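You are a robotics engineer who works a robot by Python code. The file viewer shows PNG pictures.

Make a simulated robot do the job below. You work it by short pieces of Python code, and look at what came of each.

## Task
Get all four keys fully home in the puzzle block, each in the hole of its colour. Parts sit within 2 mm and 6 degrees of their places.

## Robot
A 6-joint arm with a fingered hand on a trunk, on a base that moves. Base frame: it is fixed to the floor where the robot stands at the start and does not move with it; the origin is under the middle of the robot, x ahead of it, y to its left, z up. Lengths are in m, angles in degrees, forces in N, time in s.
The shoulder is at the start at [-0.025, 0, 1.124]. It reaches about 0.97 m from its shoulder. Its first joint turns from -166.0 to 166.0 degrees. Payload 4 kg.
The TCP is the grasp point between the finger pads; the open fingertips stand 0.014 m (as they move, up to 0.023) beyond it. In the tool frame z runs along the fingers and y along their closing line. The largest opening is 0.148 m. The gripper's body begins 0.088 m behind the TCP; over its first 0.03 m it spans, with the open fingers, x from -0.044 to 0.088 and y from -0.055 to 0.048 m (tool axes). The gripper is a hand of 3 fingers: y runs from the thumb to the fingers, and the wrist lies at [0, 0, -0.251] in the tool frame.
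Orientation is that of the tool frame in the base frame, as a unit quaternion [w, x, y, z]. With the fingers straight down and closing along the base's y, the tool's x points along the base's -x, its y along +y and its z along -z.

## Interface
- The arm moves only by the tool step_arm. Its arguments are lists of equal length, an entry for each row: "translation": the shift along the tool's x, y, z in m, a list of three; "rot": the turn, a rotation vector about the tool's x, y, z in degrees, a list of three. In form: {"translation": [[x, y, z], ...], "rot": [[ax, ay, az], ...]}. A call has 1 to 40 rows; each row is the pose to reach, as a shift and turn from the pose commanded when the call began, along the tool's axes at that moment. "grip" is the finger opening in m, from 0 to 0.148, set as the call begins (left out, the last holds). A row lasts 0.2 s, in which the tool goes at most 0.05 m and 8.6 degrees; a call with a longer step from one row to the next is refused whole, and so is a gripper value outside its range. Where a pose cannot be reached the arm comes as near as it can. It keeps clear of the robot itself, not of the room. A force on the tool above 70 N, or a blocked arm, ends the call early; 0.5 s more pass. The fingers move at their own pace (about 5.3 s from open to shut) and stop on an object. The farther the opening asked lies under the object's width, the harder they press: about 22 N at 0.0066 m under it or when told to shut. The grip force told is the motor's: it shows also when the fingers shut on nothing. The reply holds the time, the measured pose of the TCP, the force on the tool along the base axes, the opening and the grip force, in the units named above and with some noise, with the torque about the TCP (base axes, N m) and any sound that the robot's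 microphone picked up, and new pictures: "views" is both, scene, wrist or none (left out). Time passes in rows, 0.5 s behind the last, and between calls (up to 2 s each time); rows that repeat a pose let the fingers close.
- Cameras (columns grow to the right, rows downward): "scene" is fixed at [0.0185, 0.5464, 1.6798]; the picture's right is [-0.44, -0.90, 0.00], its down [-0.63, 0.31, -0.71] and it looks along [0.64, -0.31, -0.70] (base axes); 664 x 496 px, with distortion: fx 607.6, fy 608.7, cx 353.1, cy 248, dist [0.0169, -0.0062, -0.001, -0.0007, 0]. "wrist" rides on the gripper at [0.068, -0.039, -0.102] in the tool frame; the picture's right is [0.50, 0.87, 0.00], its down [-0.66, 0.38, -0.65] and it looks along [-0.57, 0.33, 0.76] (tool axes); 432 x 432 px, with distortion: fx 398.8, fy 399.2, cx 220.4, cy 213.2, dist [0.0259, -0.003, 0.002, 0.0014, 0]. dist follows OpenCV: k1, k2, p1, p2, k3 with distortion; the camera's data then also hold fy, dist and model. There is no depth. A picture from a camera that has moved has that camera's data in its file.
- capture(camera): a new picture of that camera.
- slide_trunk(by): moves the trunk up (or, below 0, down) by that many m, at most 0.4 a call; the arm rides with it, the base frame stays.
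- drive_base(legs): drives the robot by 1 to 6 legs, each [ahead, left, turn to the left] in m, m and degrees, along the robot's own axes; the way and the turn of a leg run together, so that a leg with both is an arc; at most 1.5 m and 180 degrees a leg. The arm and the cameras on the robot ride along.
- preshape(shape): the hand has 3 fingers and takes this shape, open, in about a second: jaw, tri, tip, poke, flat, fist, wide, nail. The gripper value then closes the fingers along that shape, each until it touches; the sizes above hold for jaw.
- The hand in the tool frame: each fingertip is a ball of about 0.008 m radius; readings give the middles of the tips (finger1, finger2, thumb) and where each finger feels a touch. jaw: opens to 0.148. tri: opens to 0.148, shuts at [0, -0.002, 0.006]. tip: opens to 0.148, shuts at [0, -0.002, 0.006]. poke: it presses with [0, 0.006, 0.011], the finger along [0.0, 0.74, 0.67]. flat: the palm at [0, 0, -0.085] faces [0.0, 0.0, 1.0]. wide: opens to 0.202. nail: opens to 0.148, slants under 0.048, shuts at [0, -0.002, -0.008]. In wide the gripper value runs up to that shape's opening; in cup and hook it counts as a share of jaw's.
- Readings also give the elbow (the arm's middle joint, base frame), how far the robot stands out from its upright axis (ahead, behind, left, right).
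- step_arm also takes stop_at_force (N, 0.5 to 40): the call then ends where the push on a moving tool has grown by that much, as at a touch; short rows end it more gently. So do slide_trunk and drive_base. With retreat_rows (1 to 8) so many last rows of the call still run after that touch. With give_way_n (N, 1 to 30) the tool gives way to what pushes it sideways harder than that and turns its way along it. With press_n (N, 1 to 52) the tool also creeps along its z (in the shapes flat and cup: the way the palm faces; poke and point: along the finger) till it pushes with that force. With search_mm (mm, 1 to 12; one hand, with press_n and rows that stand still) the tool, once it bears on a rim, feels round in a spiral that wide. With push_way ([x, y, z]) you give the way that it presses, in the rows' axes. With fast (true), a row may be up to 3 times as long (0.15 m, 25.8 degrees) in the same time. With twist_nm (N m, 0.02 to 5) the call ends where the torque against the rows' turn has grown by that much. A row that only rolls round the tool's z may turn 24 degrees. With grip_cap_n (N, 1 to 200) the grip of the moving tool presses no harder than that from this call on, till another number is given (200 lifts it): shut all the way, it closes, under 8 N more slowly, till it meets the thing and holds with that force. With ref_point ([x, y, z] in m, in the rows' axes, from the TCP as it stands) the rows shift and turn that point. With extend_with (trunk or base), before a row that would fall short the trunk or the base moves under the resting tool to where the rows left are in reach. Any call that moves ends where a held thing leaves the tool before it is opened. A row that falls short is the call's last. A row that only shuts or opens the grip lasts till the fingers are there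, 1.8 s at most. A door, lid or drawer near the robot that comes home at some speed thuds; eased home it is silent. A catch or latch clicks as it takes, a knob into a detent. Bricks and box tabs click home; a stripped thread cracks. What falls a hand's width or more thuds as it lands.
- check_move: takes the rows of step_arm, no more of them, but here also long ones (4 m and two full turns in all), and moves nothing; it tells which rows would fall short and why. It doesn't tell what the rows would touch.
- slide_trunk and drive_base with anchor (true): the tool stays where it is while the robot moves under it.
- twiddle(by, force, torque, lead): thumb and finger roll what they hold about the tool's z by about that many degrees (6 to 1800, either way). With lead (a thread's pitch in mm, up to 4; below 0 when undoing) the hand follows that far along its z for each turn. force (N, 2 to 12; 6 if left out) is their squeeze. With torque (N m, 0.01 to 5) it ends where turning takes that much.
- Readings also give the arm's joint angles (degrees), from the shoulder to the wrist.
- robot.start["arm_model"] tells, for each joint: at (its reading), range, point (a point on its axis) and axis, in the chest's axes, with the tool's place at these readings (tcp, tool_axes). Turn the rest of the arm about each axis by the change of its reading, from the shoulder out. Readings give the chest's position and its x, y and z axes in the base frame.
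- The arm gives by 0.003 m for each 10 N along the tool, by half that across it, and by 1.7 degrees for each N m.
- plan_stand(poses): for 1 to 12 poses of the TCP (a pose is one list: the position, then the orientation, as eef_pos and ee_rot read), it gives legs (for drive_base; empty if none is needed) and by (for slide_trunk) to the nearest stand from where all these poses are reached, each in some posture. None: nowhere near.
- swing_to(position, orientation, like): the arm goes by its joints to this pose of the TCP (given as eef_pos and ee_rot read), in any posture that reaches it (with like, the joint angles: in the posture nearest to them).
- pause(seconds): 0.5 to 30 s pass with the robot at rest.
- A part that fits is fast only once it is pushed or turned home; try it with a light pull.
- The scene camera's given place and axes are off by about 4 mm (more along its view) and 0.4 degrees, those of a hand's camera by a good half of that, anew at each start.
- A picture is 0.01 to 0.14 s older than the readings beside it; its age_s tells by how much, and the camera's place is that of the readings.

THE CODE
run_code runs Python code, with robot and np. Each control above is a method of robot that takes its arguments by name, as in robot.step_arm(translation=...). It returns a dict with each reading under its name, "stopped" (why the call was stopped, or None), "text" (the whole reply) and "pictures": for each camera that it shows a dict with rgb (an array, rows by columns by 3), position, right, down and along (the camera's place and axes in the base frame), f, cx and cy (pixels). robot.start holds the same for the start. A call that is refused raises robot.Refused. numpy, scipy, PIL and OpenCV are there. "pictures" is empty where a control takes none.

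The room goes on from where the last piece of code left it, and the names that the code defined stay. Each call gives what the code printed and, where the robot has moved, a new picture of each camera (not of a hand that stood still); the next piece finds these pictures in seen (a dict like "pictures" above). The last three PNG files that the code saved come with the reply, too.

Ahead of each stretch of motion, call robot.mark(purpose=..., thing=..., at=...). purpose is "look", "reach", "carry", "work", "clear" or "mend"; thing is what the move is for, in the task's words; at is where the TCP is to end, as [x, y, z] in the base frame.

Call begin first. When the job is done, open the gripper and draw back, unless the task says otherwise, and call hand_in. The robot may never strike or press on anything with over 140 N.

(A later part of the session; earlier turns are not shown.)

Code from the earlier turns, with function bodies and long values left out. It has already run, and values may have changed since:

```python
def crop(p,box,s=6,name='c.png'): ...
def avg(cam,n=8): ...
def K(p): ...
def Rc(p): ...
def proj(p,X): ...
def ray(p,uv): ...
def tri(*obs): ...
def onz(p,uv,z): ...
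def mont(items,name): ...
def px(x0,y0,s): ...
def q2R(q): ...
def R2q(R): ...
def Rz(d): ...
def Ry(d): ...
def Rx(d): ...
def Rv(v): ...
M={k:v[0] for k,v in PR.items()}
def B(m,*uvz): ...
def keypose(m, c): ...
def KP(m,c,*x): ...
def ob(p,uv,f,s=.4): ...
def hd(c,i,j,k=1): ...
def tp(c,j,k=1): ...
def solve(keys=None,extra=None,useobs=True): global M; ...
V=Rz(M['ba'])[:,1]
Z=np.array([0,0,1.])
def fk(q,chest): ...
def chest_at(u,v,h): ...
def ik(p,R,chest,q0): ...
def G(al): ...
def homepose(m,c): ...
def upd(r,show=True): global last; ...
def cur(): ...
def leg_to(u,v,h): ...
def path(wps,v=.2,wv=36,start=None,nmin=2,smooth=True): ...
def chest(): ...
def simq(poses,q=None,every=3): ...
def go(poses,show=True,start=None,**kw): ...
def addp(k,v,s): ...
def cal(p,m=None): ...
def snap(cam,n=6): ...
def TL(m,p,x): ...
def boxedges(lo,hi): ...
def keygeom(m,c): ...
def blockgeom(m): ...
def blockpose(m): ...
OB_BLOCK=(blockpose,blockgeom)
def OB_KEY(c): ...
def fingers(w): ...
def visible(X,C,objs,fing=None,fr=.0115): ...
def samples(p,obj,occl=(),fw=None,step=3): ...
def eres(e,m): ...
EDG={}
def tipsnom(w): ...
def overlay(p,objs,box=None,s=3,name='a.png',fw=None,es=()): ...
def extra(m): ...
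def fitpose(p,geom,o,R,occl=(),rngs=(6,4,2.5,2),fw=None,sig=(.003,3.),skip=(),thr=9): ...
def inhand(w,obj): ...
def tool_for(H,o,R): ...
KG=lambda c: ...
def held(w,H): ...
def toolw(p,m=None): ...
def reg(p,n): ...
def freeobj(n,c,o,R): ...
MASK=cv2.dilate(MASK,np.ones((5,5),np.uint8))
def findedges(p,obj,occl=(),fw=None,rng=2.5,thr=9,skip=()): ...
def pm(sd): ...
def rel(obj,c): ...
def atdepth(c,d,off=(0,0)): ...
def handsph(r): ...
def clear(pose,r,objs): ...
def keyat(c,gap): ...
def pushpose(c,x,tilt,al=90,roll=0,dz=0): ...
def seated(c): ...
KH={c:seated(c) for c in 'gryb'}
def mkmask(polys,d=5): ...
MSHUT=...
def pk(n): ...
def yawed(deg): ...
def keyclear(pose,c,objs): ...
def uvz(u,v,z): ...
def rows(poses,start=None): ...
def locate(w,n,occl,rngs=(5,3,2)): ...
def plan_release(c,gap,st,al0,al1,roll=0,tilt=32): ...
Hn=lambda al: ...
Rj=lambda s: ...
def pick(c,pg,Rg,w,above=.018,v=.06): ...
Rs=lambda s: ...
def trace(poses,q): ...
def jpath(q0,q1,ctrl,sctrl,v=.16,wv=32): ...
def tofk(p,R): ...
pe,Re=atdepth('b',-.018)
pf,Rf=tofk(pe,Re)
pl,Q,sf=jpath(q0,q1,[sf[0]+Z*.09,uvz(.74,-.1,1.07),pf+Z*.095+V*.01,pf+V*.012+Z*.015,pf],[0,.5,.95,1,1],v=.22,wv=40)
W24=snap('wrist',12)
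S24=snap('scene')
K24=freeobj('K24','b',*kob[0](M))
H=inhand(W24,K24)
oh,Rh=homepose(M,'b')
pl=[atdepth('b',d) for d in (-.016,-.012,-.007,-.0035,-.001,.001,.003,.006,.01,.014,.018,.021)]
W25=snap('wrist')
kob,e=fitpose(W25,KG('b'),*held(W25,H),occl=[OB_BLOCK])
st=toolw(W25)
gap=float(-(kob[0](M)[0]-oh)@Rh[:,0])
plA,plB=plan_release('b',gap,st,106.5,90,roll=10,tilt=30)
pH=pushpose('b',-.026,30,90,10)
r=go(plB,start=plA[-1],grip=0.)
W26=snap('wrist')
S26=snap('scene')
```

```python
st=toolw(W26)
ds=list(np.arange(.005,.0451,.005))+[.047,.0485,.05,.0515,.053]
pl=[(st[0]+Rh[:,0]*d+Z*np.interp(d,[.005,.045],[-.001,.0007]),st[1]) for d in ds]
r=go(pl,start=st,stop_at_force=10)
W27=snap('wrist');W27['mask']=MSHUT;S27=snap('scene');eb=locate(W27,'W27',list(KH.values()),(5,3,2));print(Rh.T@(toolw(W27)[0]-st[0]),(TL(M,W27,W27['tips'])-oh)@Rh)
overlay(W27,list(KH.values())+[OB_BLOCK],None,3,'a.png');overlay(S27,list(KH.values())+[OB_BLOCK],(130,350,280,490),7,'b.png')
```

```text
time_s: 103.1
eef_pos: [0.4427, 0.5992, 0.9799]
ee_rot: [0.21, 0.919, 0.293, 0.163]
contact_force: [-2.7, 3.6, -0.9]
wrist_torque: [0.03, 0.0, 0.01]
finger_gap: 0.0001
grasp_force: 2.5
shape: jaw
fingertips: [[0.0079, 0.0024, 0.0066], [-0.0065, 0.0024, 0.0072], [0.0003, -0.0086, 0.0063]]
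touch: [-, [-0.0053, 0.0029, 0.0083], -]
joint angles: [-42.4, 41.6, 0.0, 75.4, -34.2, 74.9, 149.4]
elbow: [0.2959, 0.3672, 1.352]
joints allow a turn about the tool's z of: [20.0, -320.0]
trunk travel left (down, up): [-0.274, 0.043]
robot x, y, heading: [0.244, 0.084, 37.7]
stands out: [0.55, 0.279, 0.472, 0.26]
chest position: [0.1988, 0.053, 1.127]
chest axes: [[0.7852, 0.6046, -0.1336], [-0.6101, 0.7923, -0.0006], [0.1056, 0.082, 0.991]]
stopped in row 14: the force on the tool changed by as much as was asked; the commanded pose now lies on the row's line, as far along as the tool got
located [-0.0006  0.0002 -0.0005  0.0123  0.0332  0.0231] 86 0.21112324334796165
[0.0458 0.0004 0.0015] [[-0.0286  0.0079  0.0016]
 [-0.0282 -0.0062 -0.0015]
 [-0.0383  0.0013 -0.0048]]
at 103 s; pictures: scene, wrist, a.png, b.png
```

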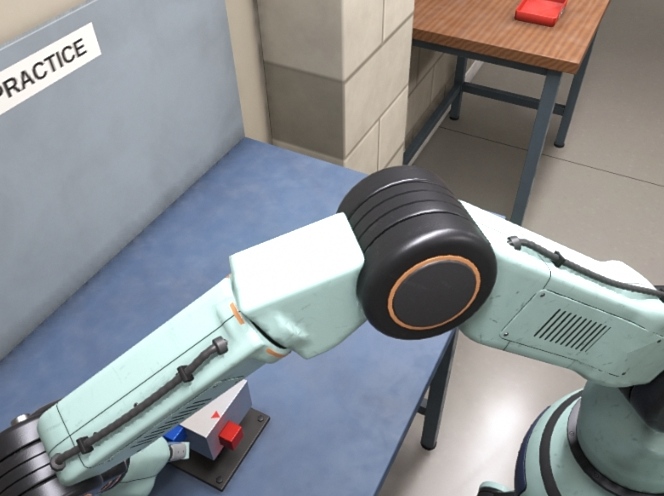

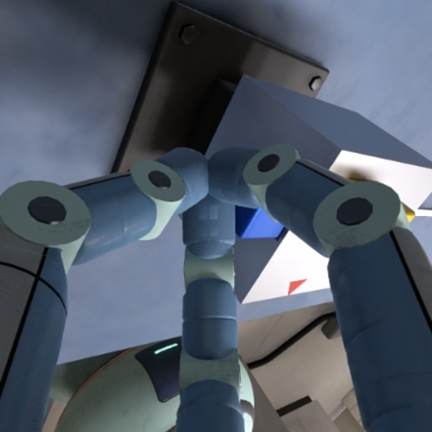

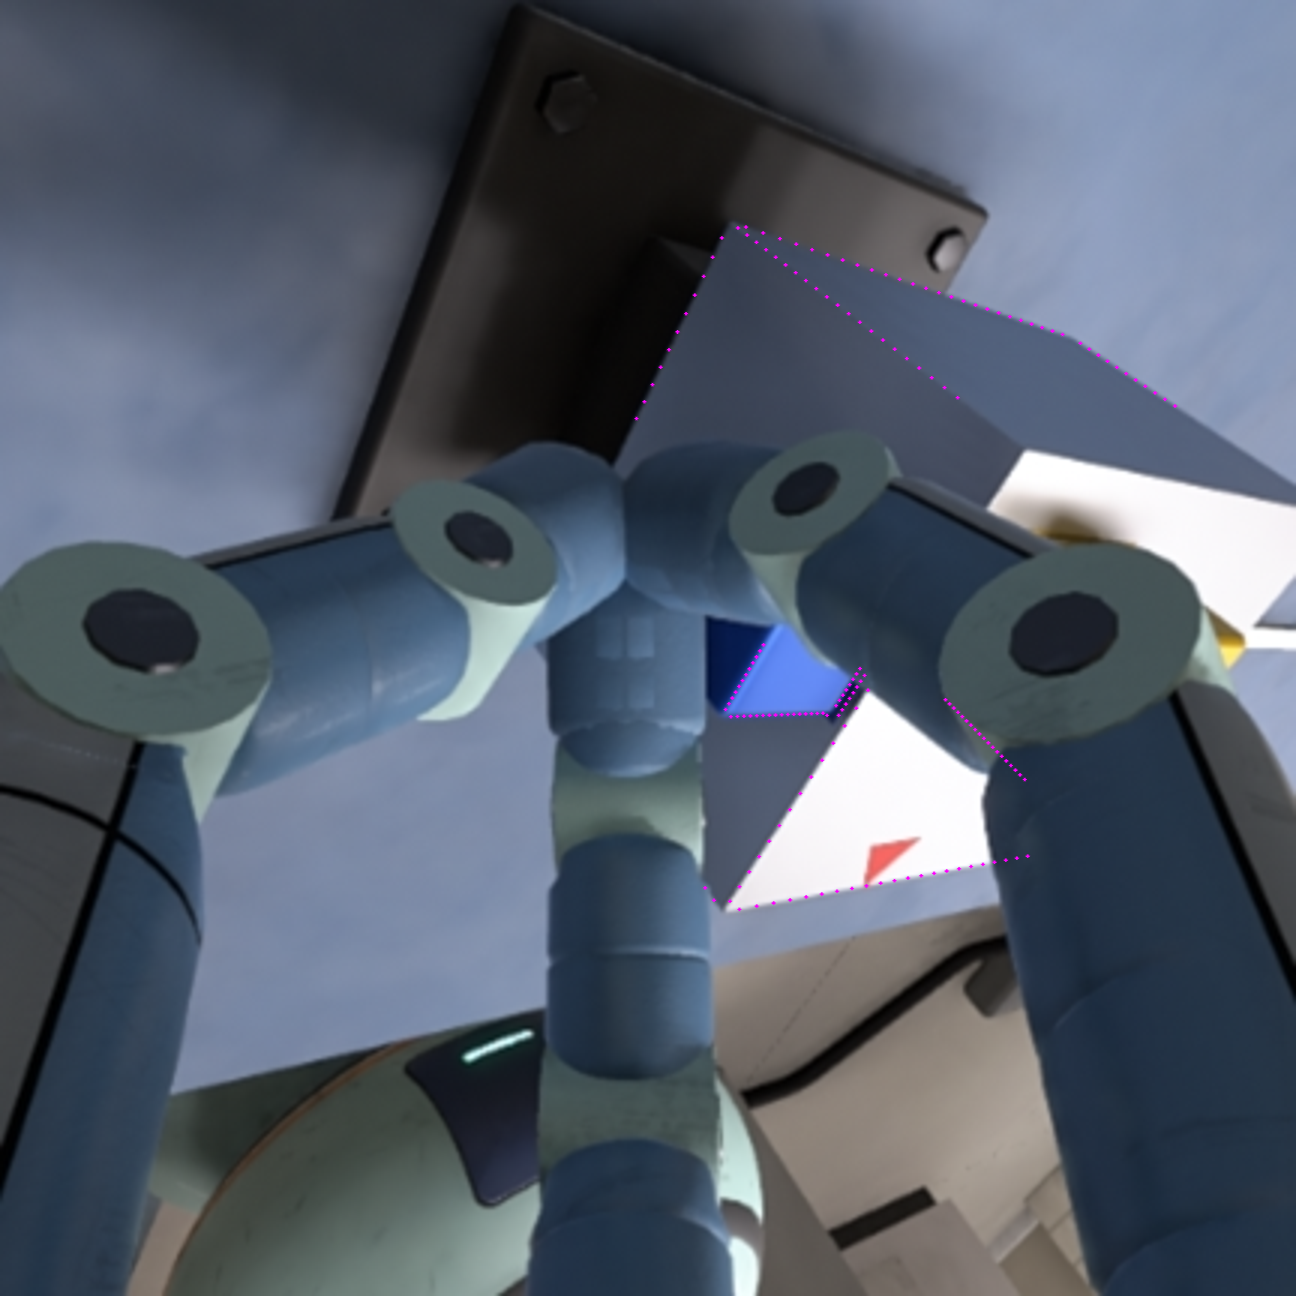

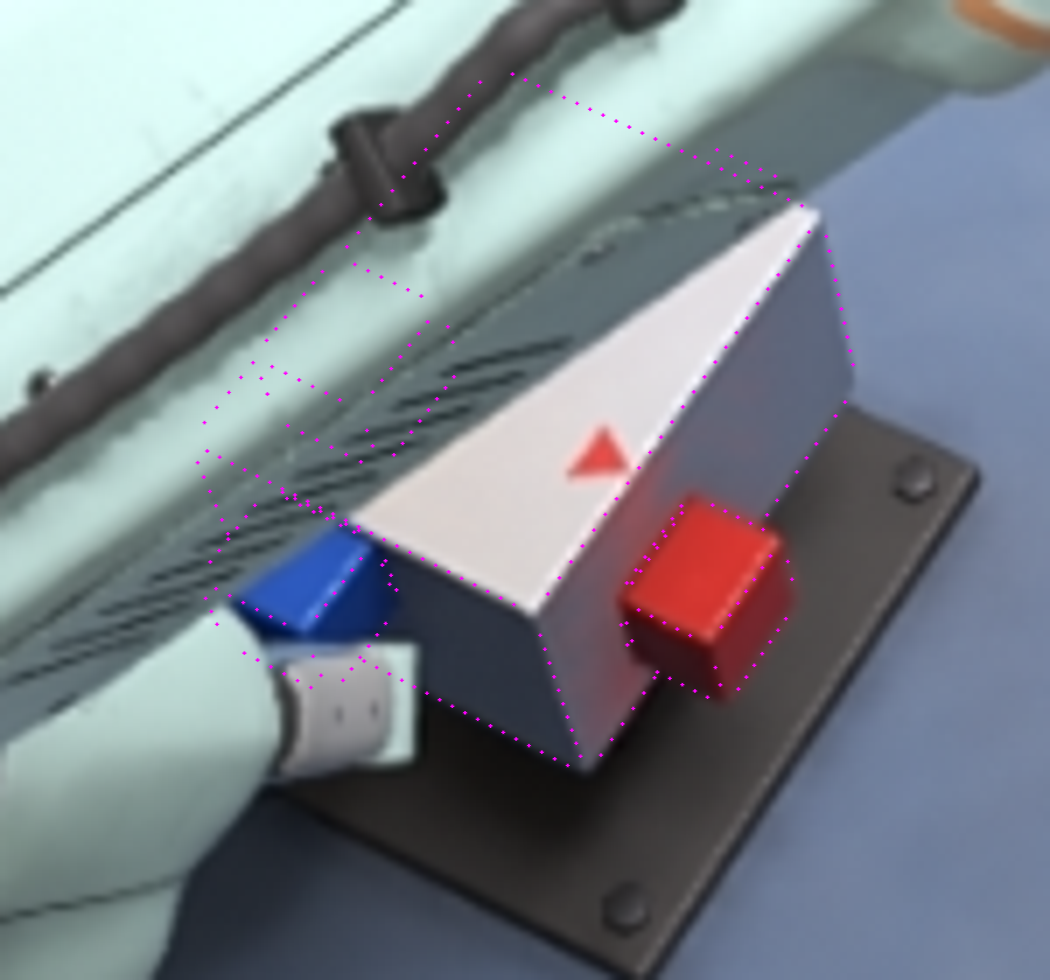

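```python
st=toolw(W27);pe=uvz(.76,.27,1.12);Re=Rh@Ry(-8)@G(100)
pl=path([(st[0]+V*.055,st[1]),(pe,Re)],v=.1,wv=25,start=st)
cl=np.array([clear(p,min(.06,.008+.003*(i+2)),[OB_BLOCK,KH['b'],KH['y']]) for i,p in enumerate(pl)]);print(len(pl),cl.min(0));t=robot.check_move(**rows(pl,st))['text'];print(t);assert t.startswith('every') and cl.min()>0
robot.mark(purpose='clear',thing='blue key',at=pe.tolist())
r=go(pl,start=st,grip=.08)
W28=snap('wrist',10);S28=snap('scene',10)
EDG['W28B']=locate(W28,'W28',list(KH.values()),(4,3,2))
for c in 'gryb':
    oc=[OB_BLOCK]+[KH[k] for k in 'gryb' if k!=c]
    for n,p,rg in (('W28',W28,2),('S28',S28,1.3)):
        try: EDG[n+c]=findedges(p,KH[c],oc,rng=rg)
        except Exception as ex: print(n,c,'not seen')
es=[e for k,e in EDG.items() if k[1:3]=='28' and len(e['ei'])]
sd,rms=solve(['gap'+c for c in 'gryb']+pk('W28'),lambda m:np.concatenate([eres(e,m) for e in es])/.7,False)
print({c:(round(float(M['gap'+c])*1e3,2),round(float(sd['gap'+c])*1e3,2)) for c in 'gryb'})
overlay(W28,list(KH.values())+[OB_BLOCK],None,3,'a.png');overlay(S28,list(KH.values())+[OB_BLOCK],(140,350,280,490),7,'b.png')
```

```text
11 [20.   4.7 32.2 80.2]
every row is in reach
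fingertips at the last pose, as now bent (base frame): [[0.443, 0.682, 1.114], [0.434, 0.672, 1.114], [0.43, 0.684, 1.113]]
time_s: 105.8
eef_pos: [0.4345, 0.6782, 1.1199]
ee_rot: [0.071, 0.913, 0.401, 0.019]
contact_force: [0.2, 0.5, 0.4]
wrist_torque: [-0.01, 0.01, 0.01]
finger_gap: 0.0806
grasp_force: 0.1
shape: jaw
fingertips: [[0.0424, 0.0238, 0.0064], [-0.0419, 0.0236, 0.0062], [-0.0005, -0.0484, 0.0056]]
joint angles: [-37.8, 46.2, 0.0, 36.5, -11.7, 96.2, 117.0]
elbow: [0.3215, 0.3772, 1.3211]
joints allow a turn about the tool's z of: [50.0, -290.0]
trunk travel left (down, up): [-0.274, 0.043]
robot x, y, heading: [0.244, 0.084, 37.7]
stands out: [0.601, 0.279, 0.448, 0.26]
chest position: [0.199, 0.0525, 1.127]
chest axes: [[0.7851, 0.6047, -0.1335], [-0.6102, 0.7922, 0.0], [0.1058, 0.0815, 0.991]]
located [ 0.0015 -0.0004 -0.0003  0.0469 -0.0387  0.0784] 166 0.36432499086931736
W28 g not seen
{'g': (0.0, 10.0), 'r': (-0.2, 0.24), 'y': (0.48, 0.19), 'b': (-0.21, 0.14)}
at 106 s; pictures: scene, wrist, a.png, b.png
```

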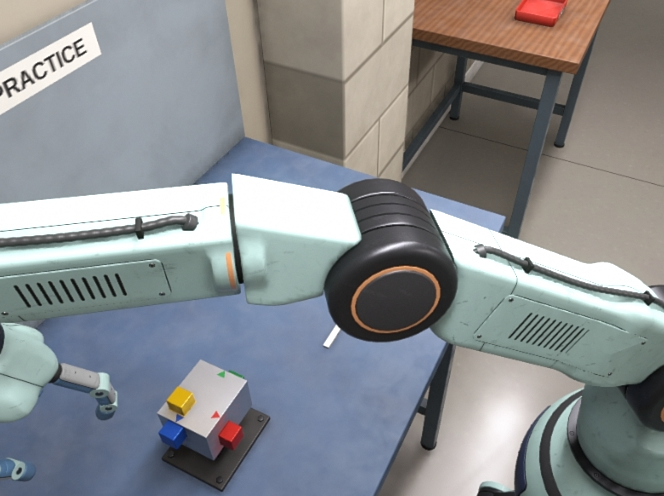

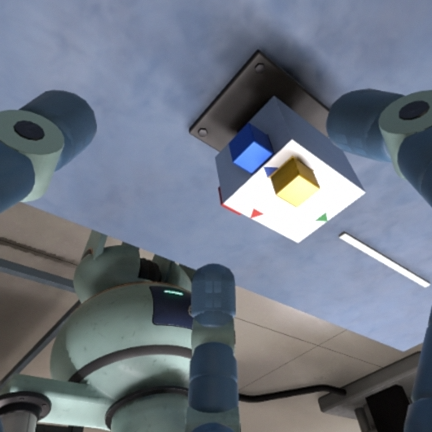

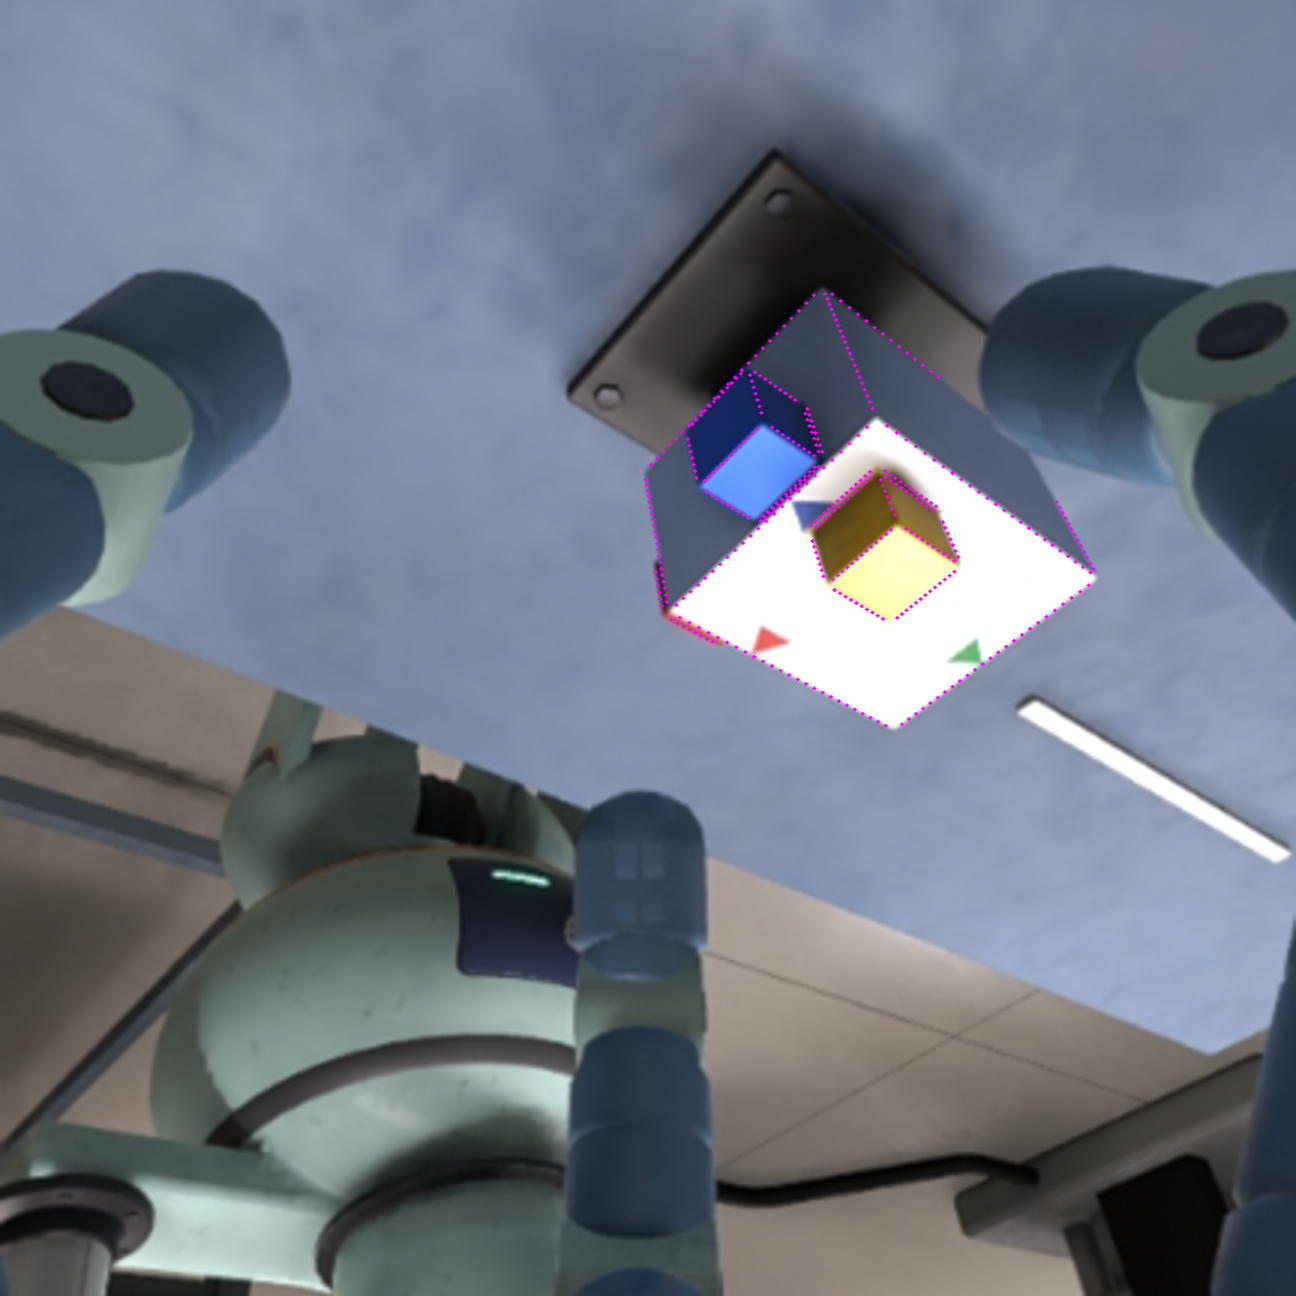

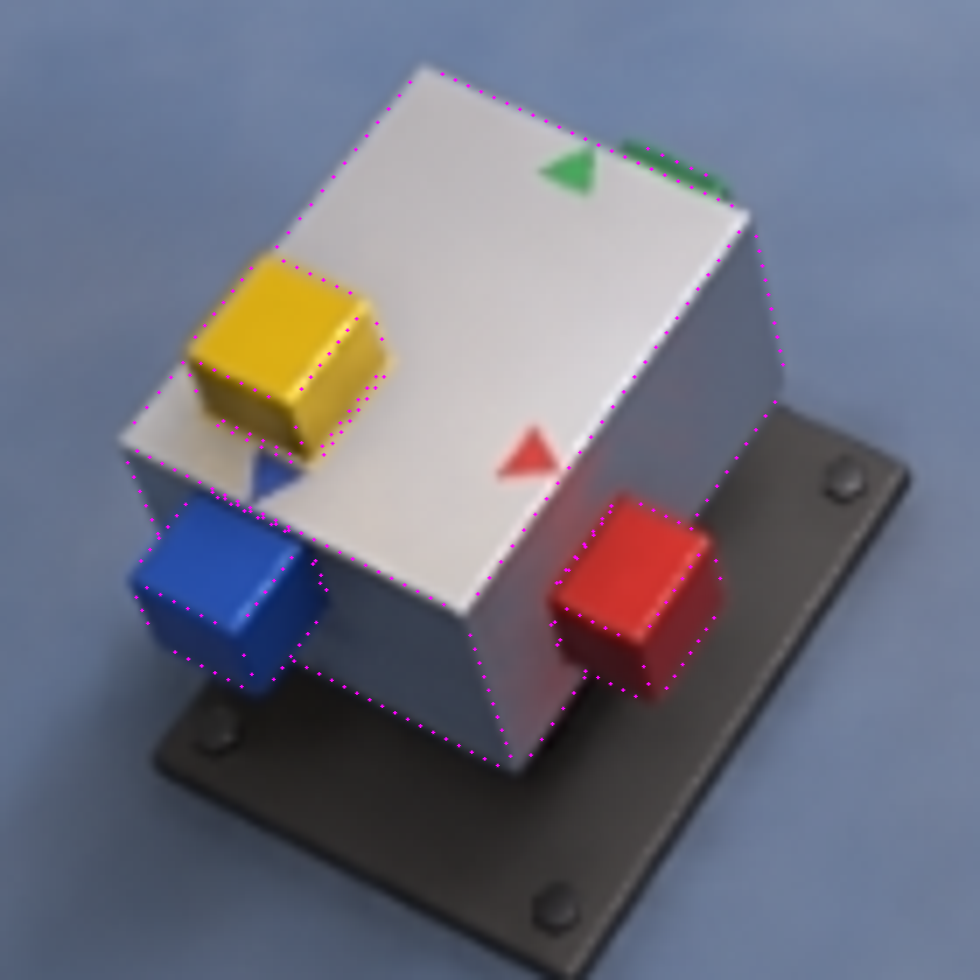

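Request:
hand_in()

```text
Handed in.
```

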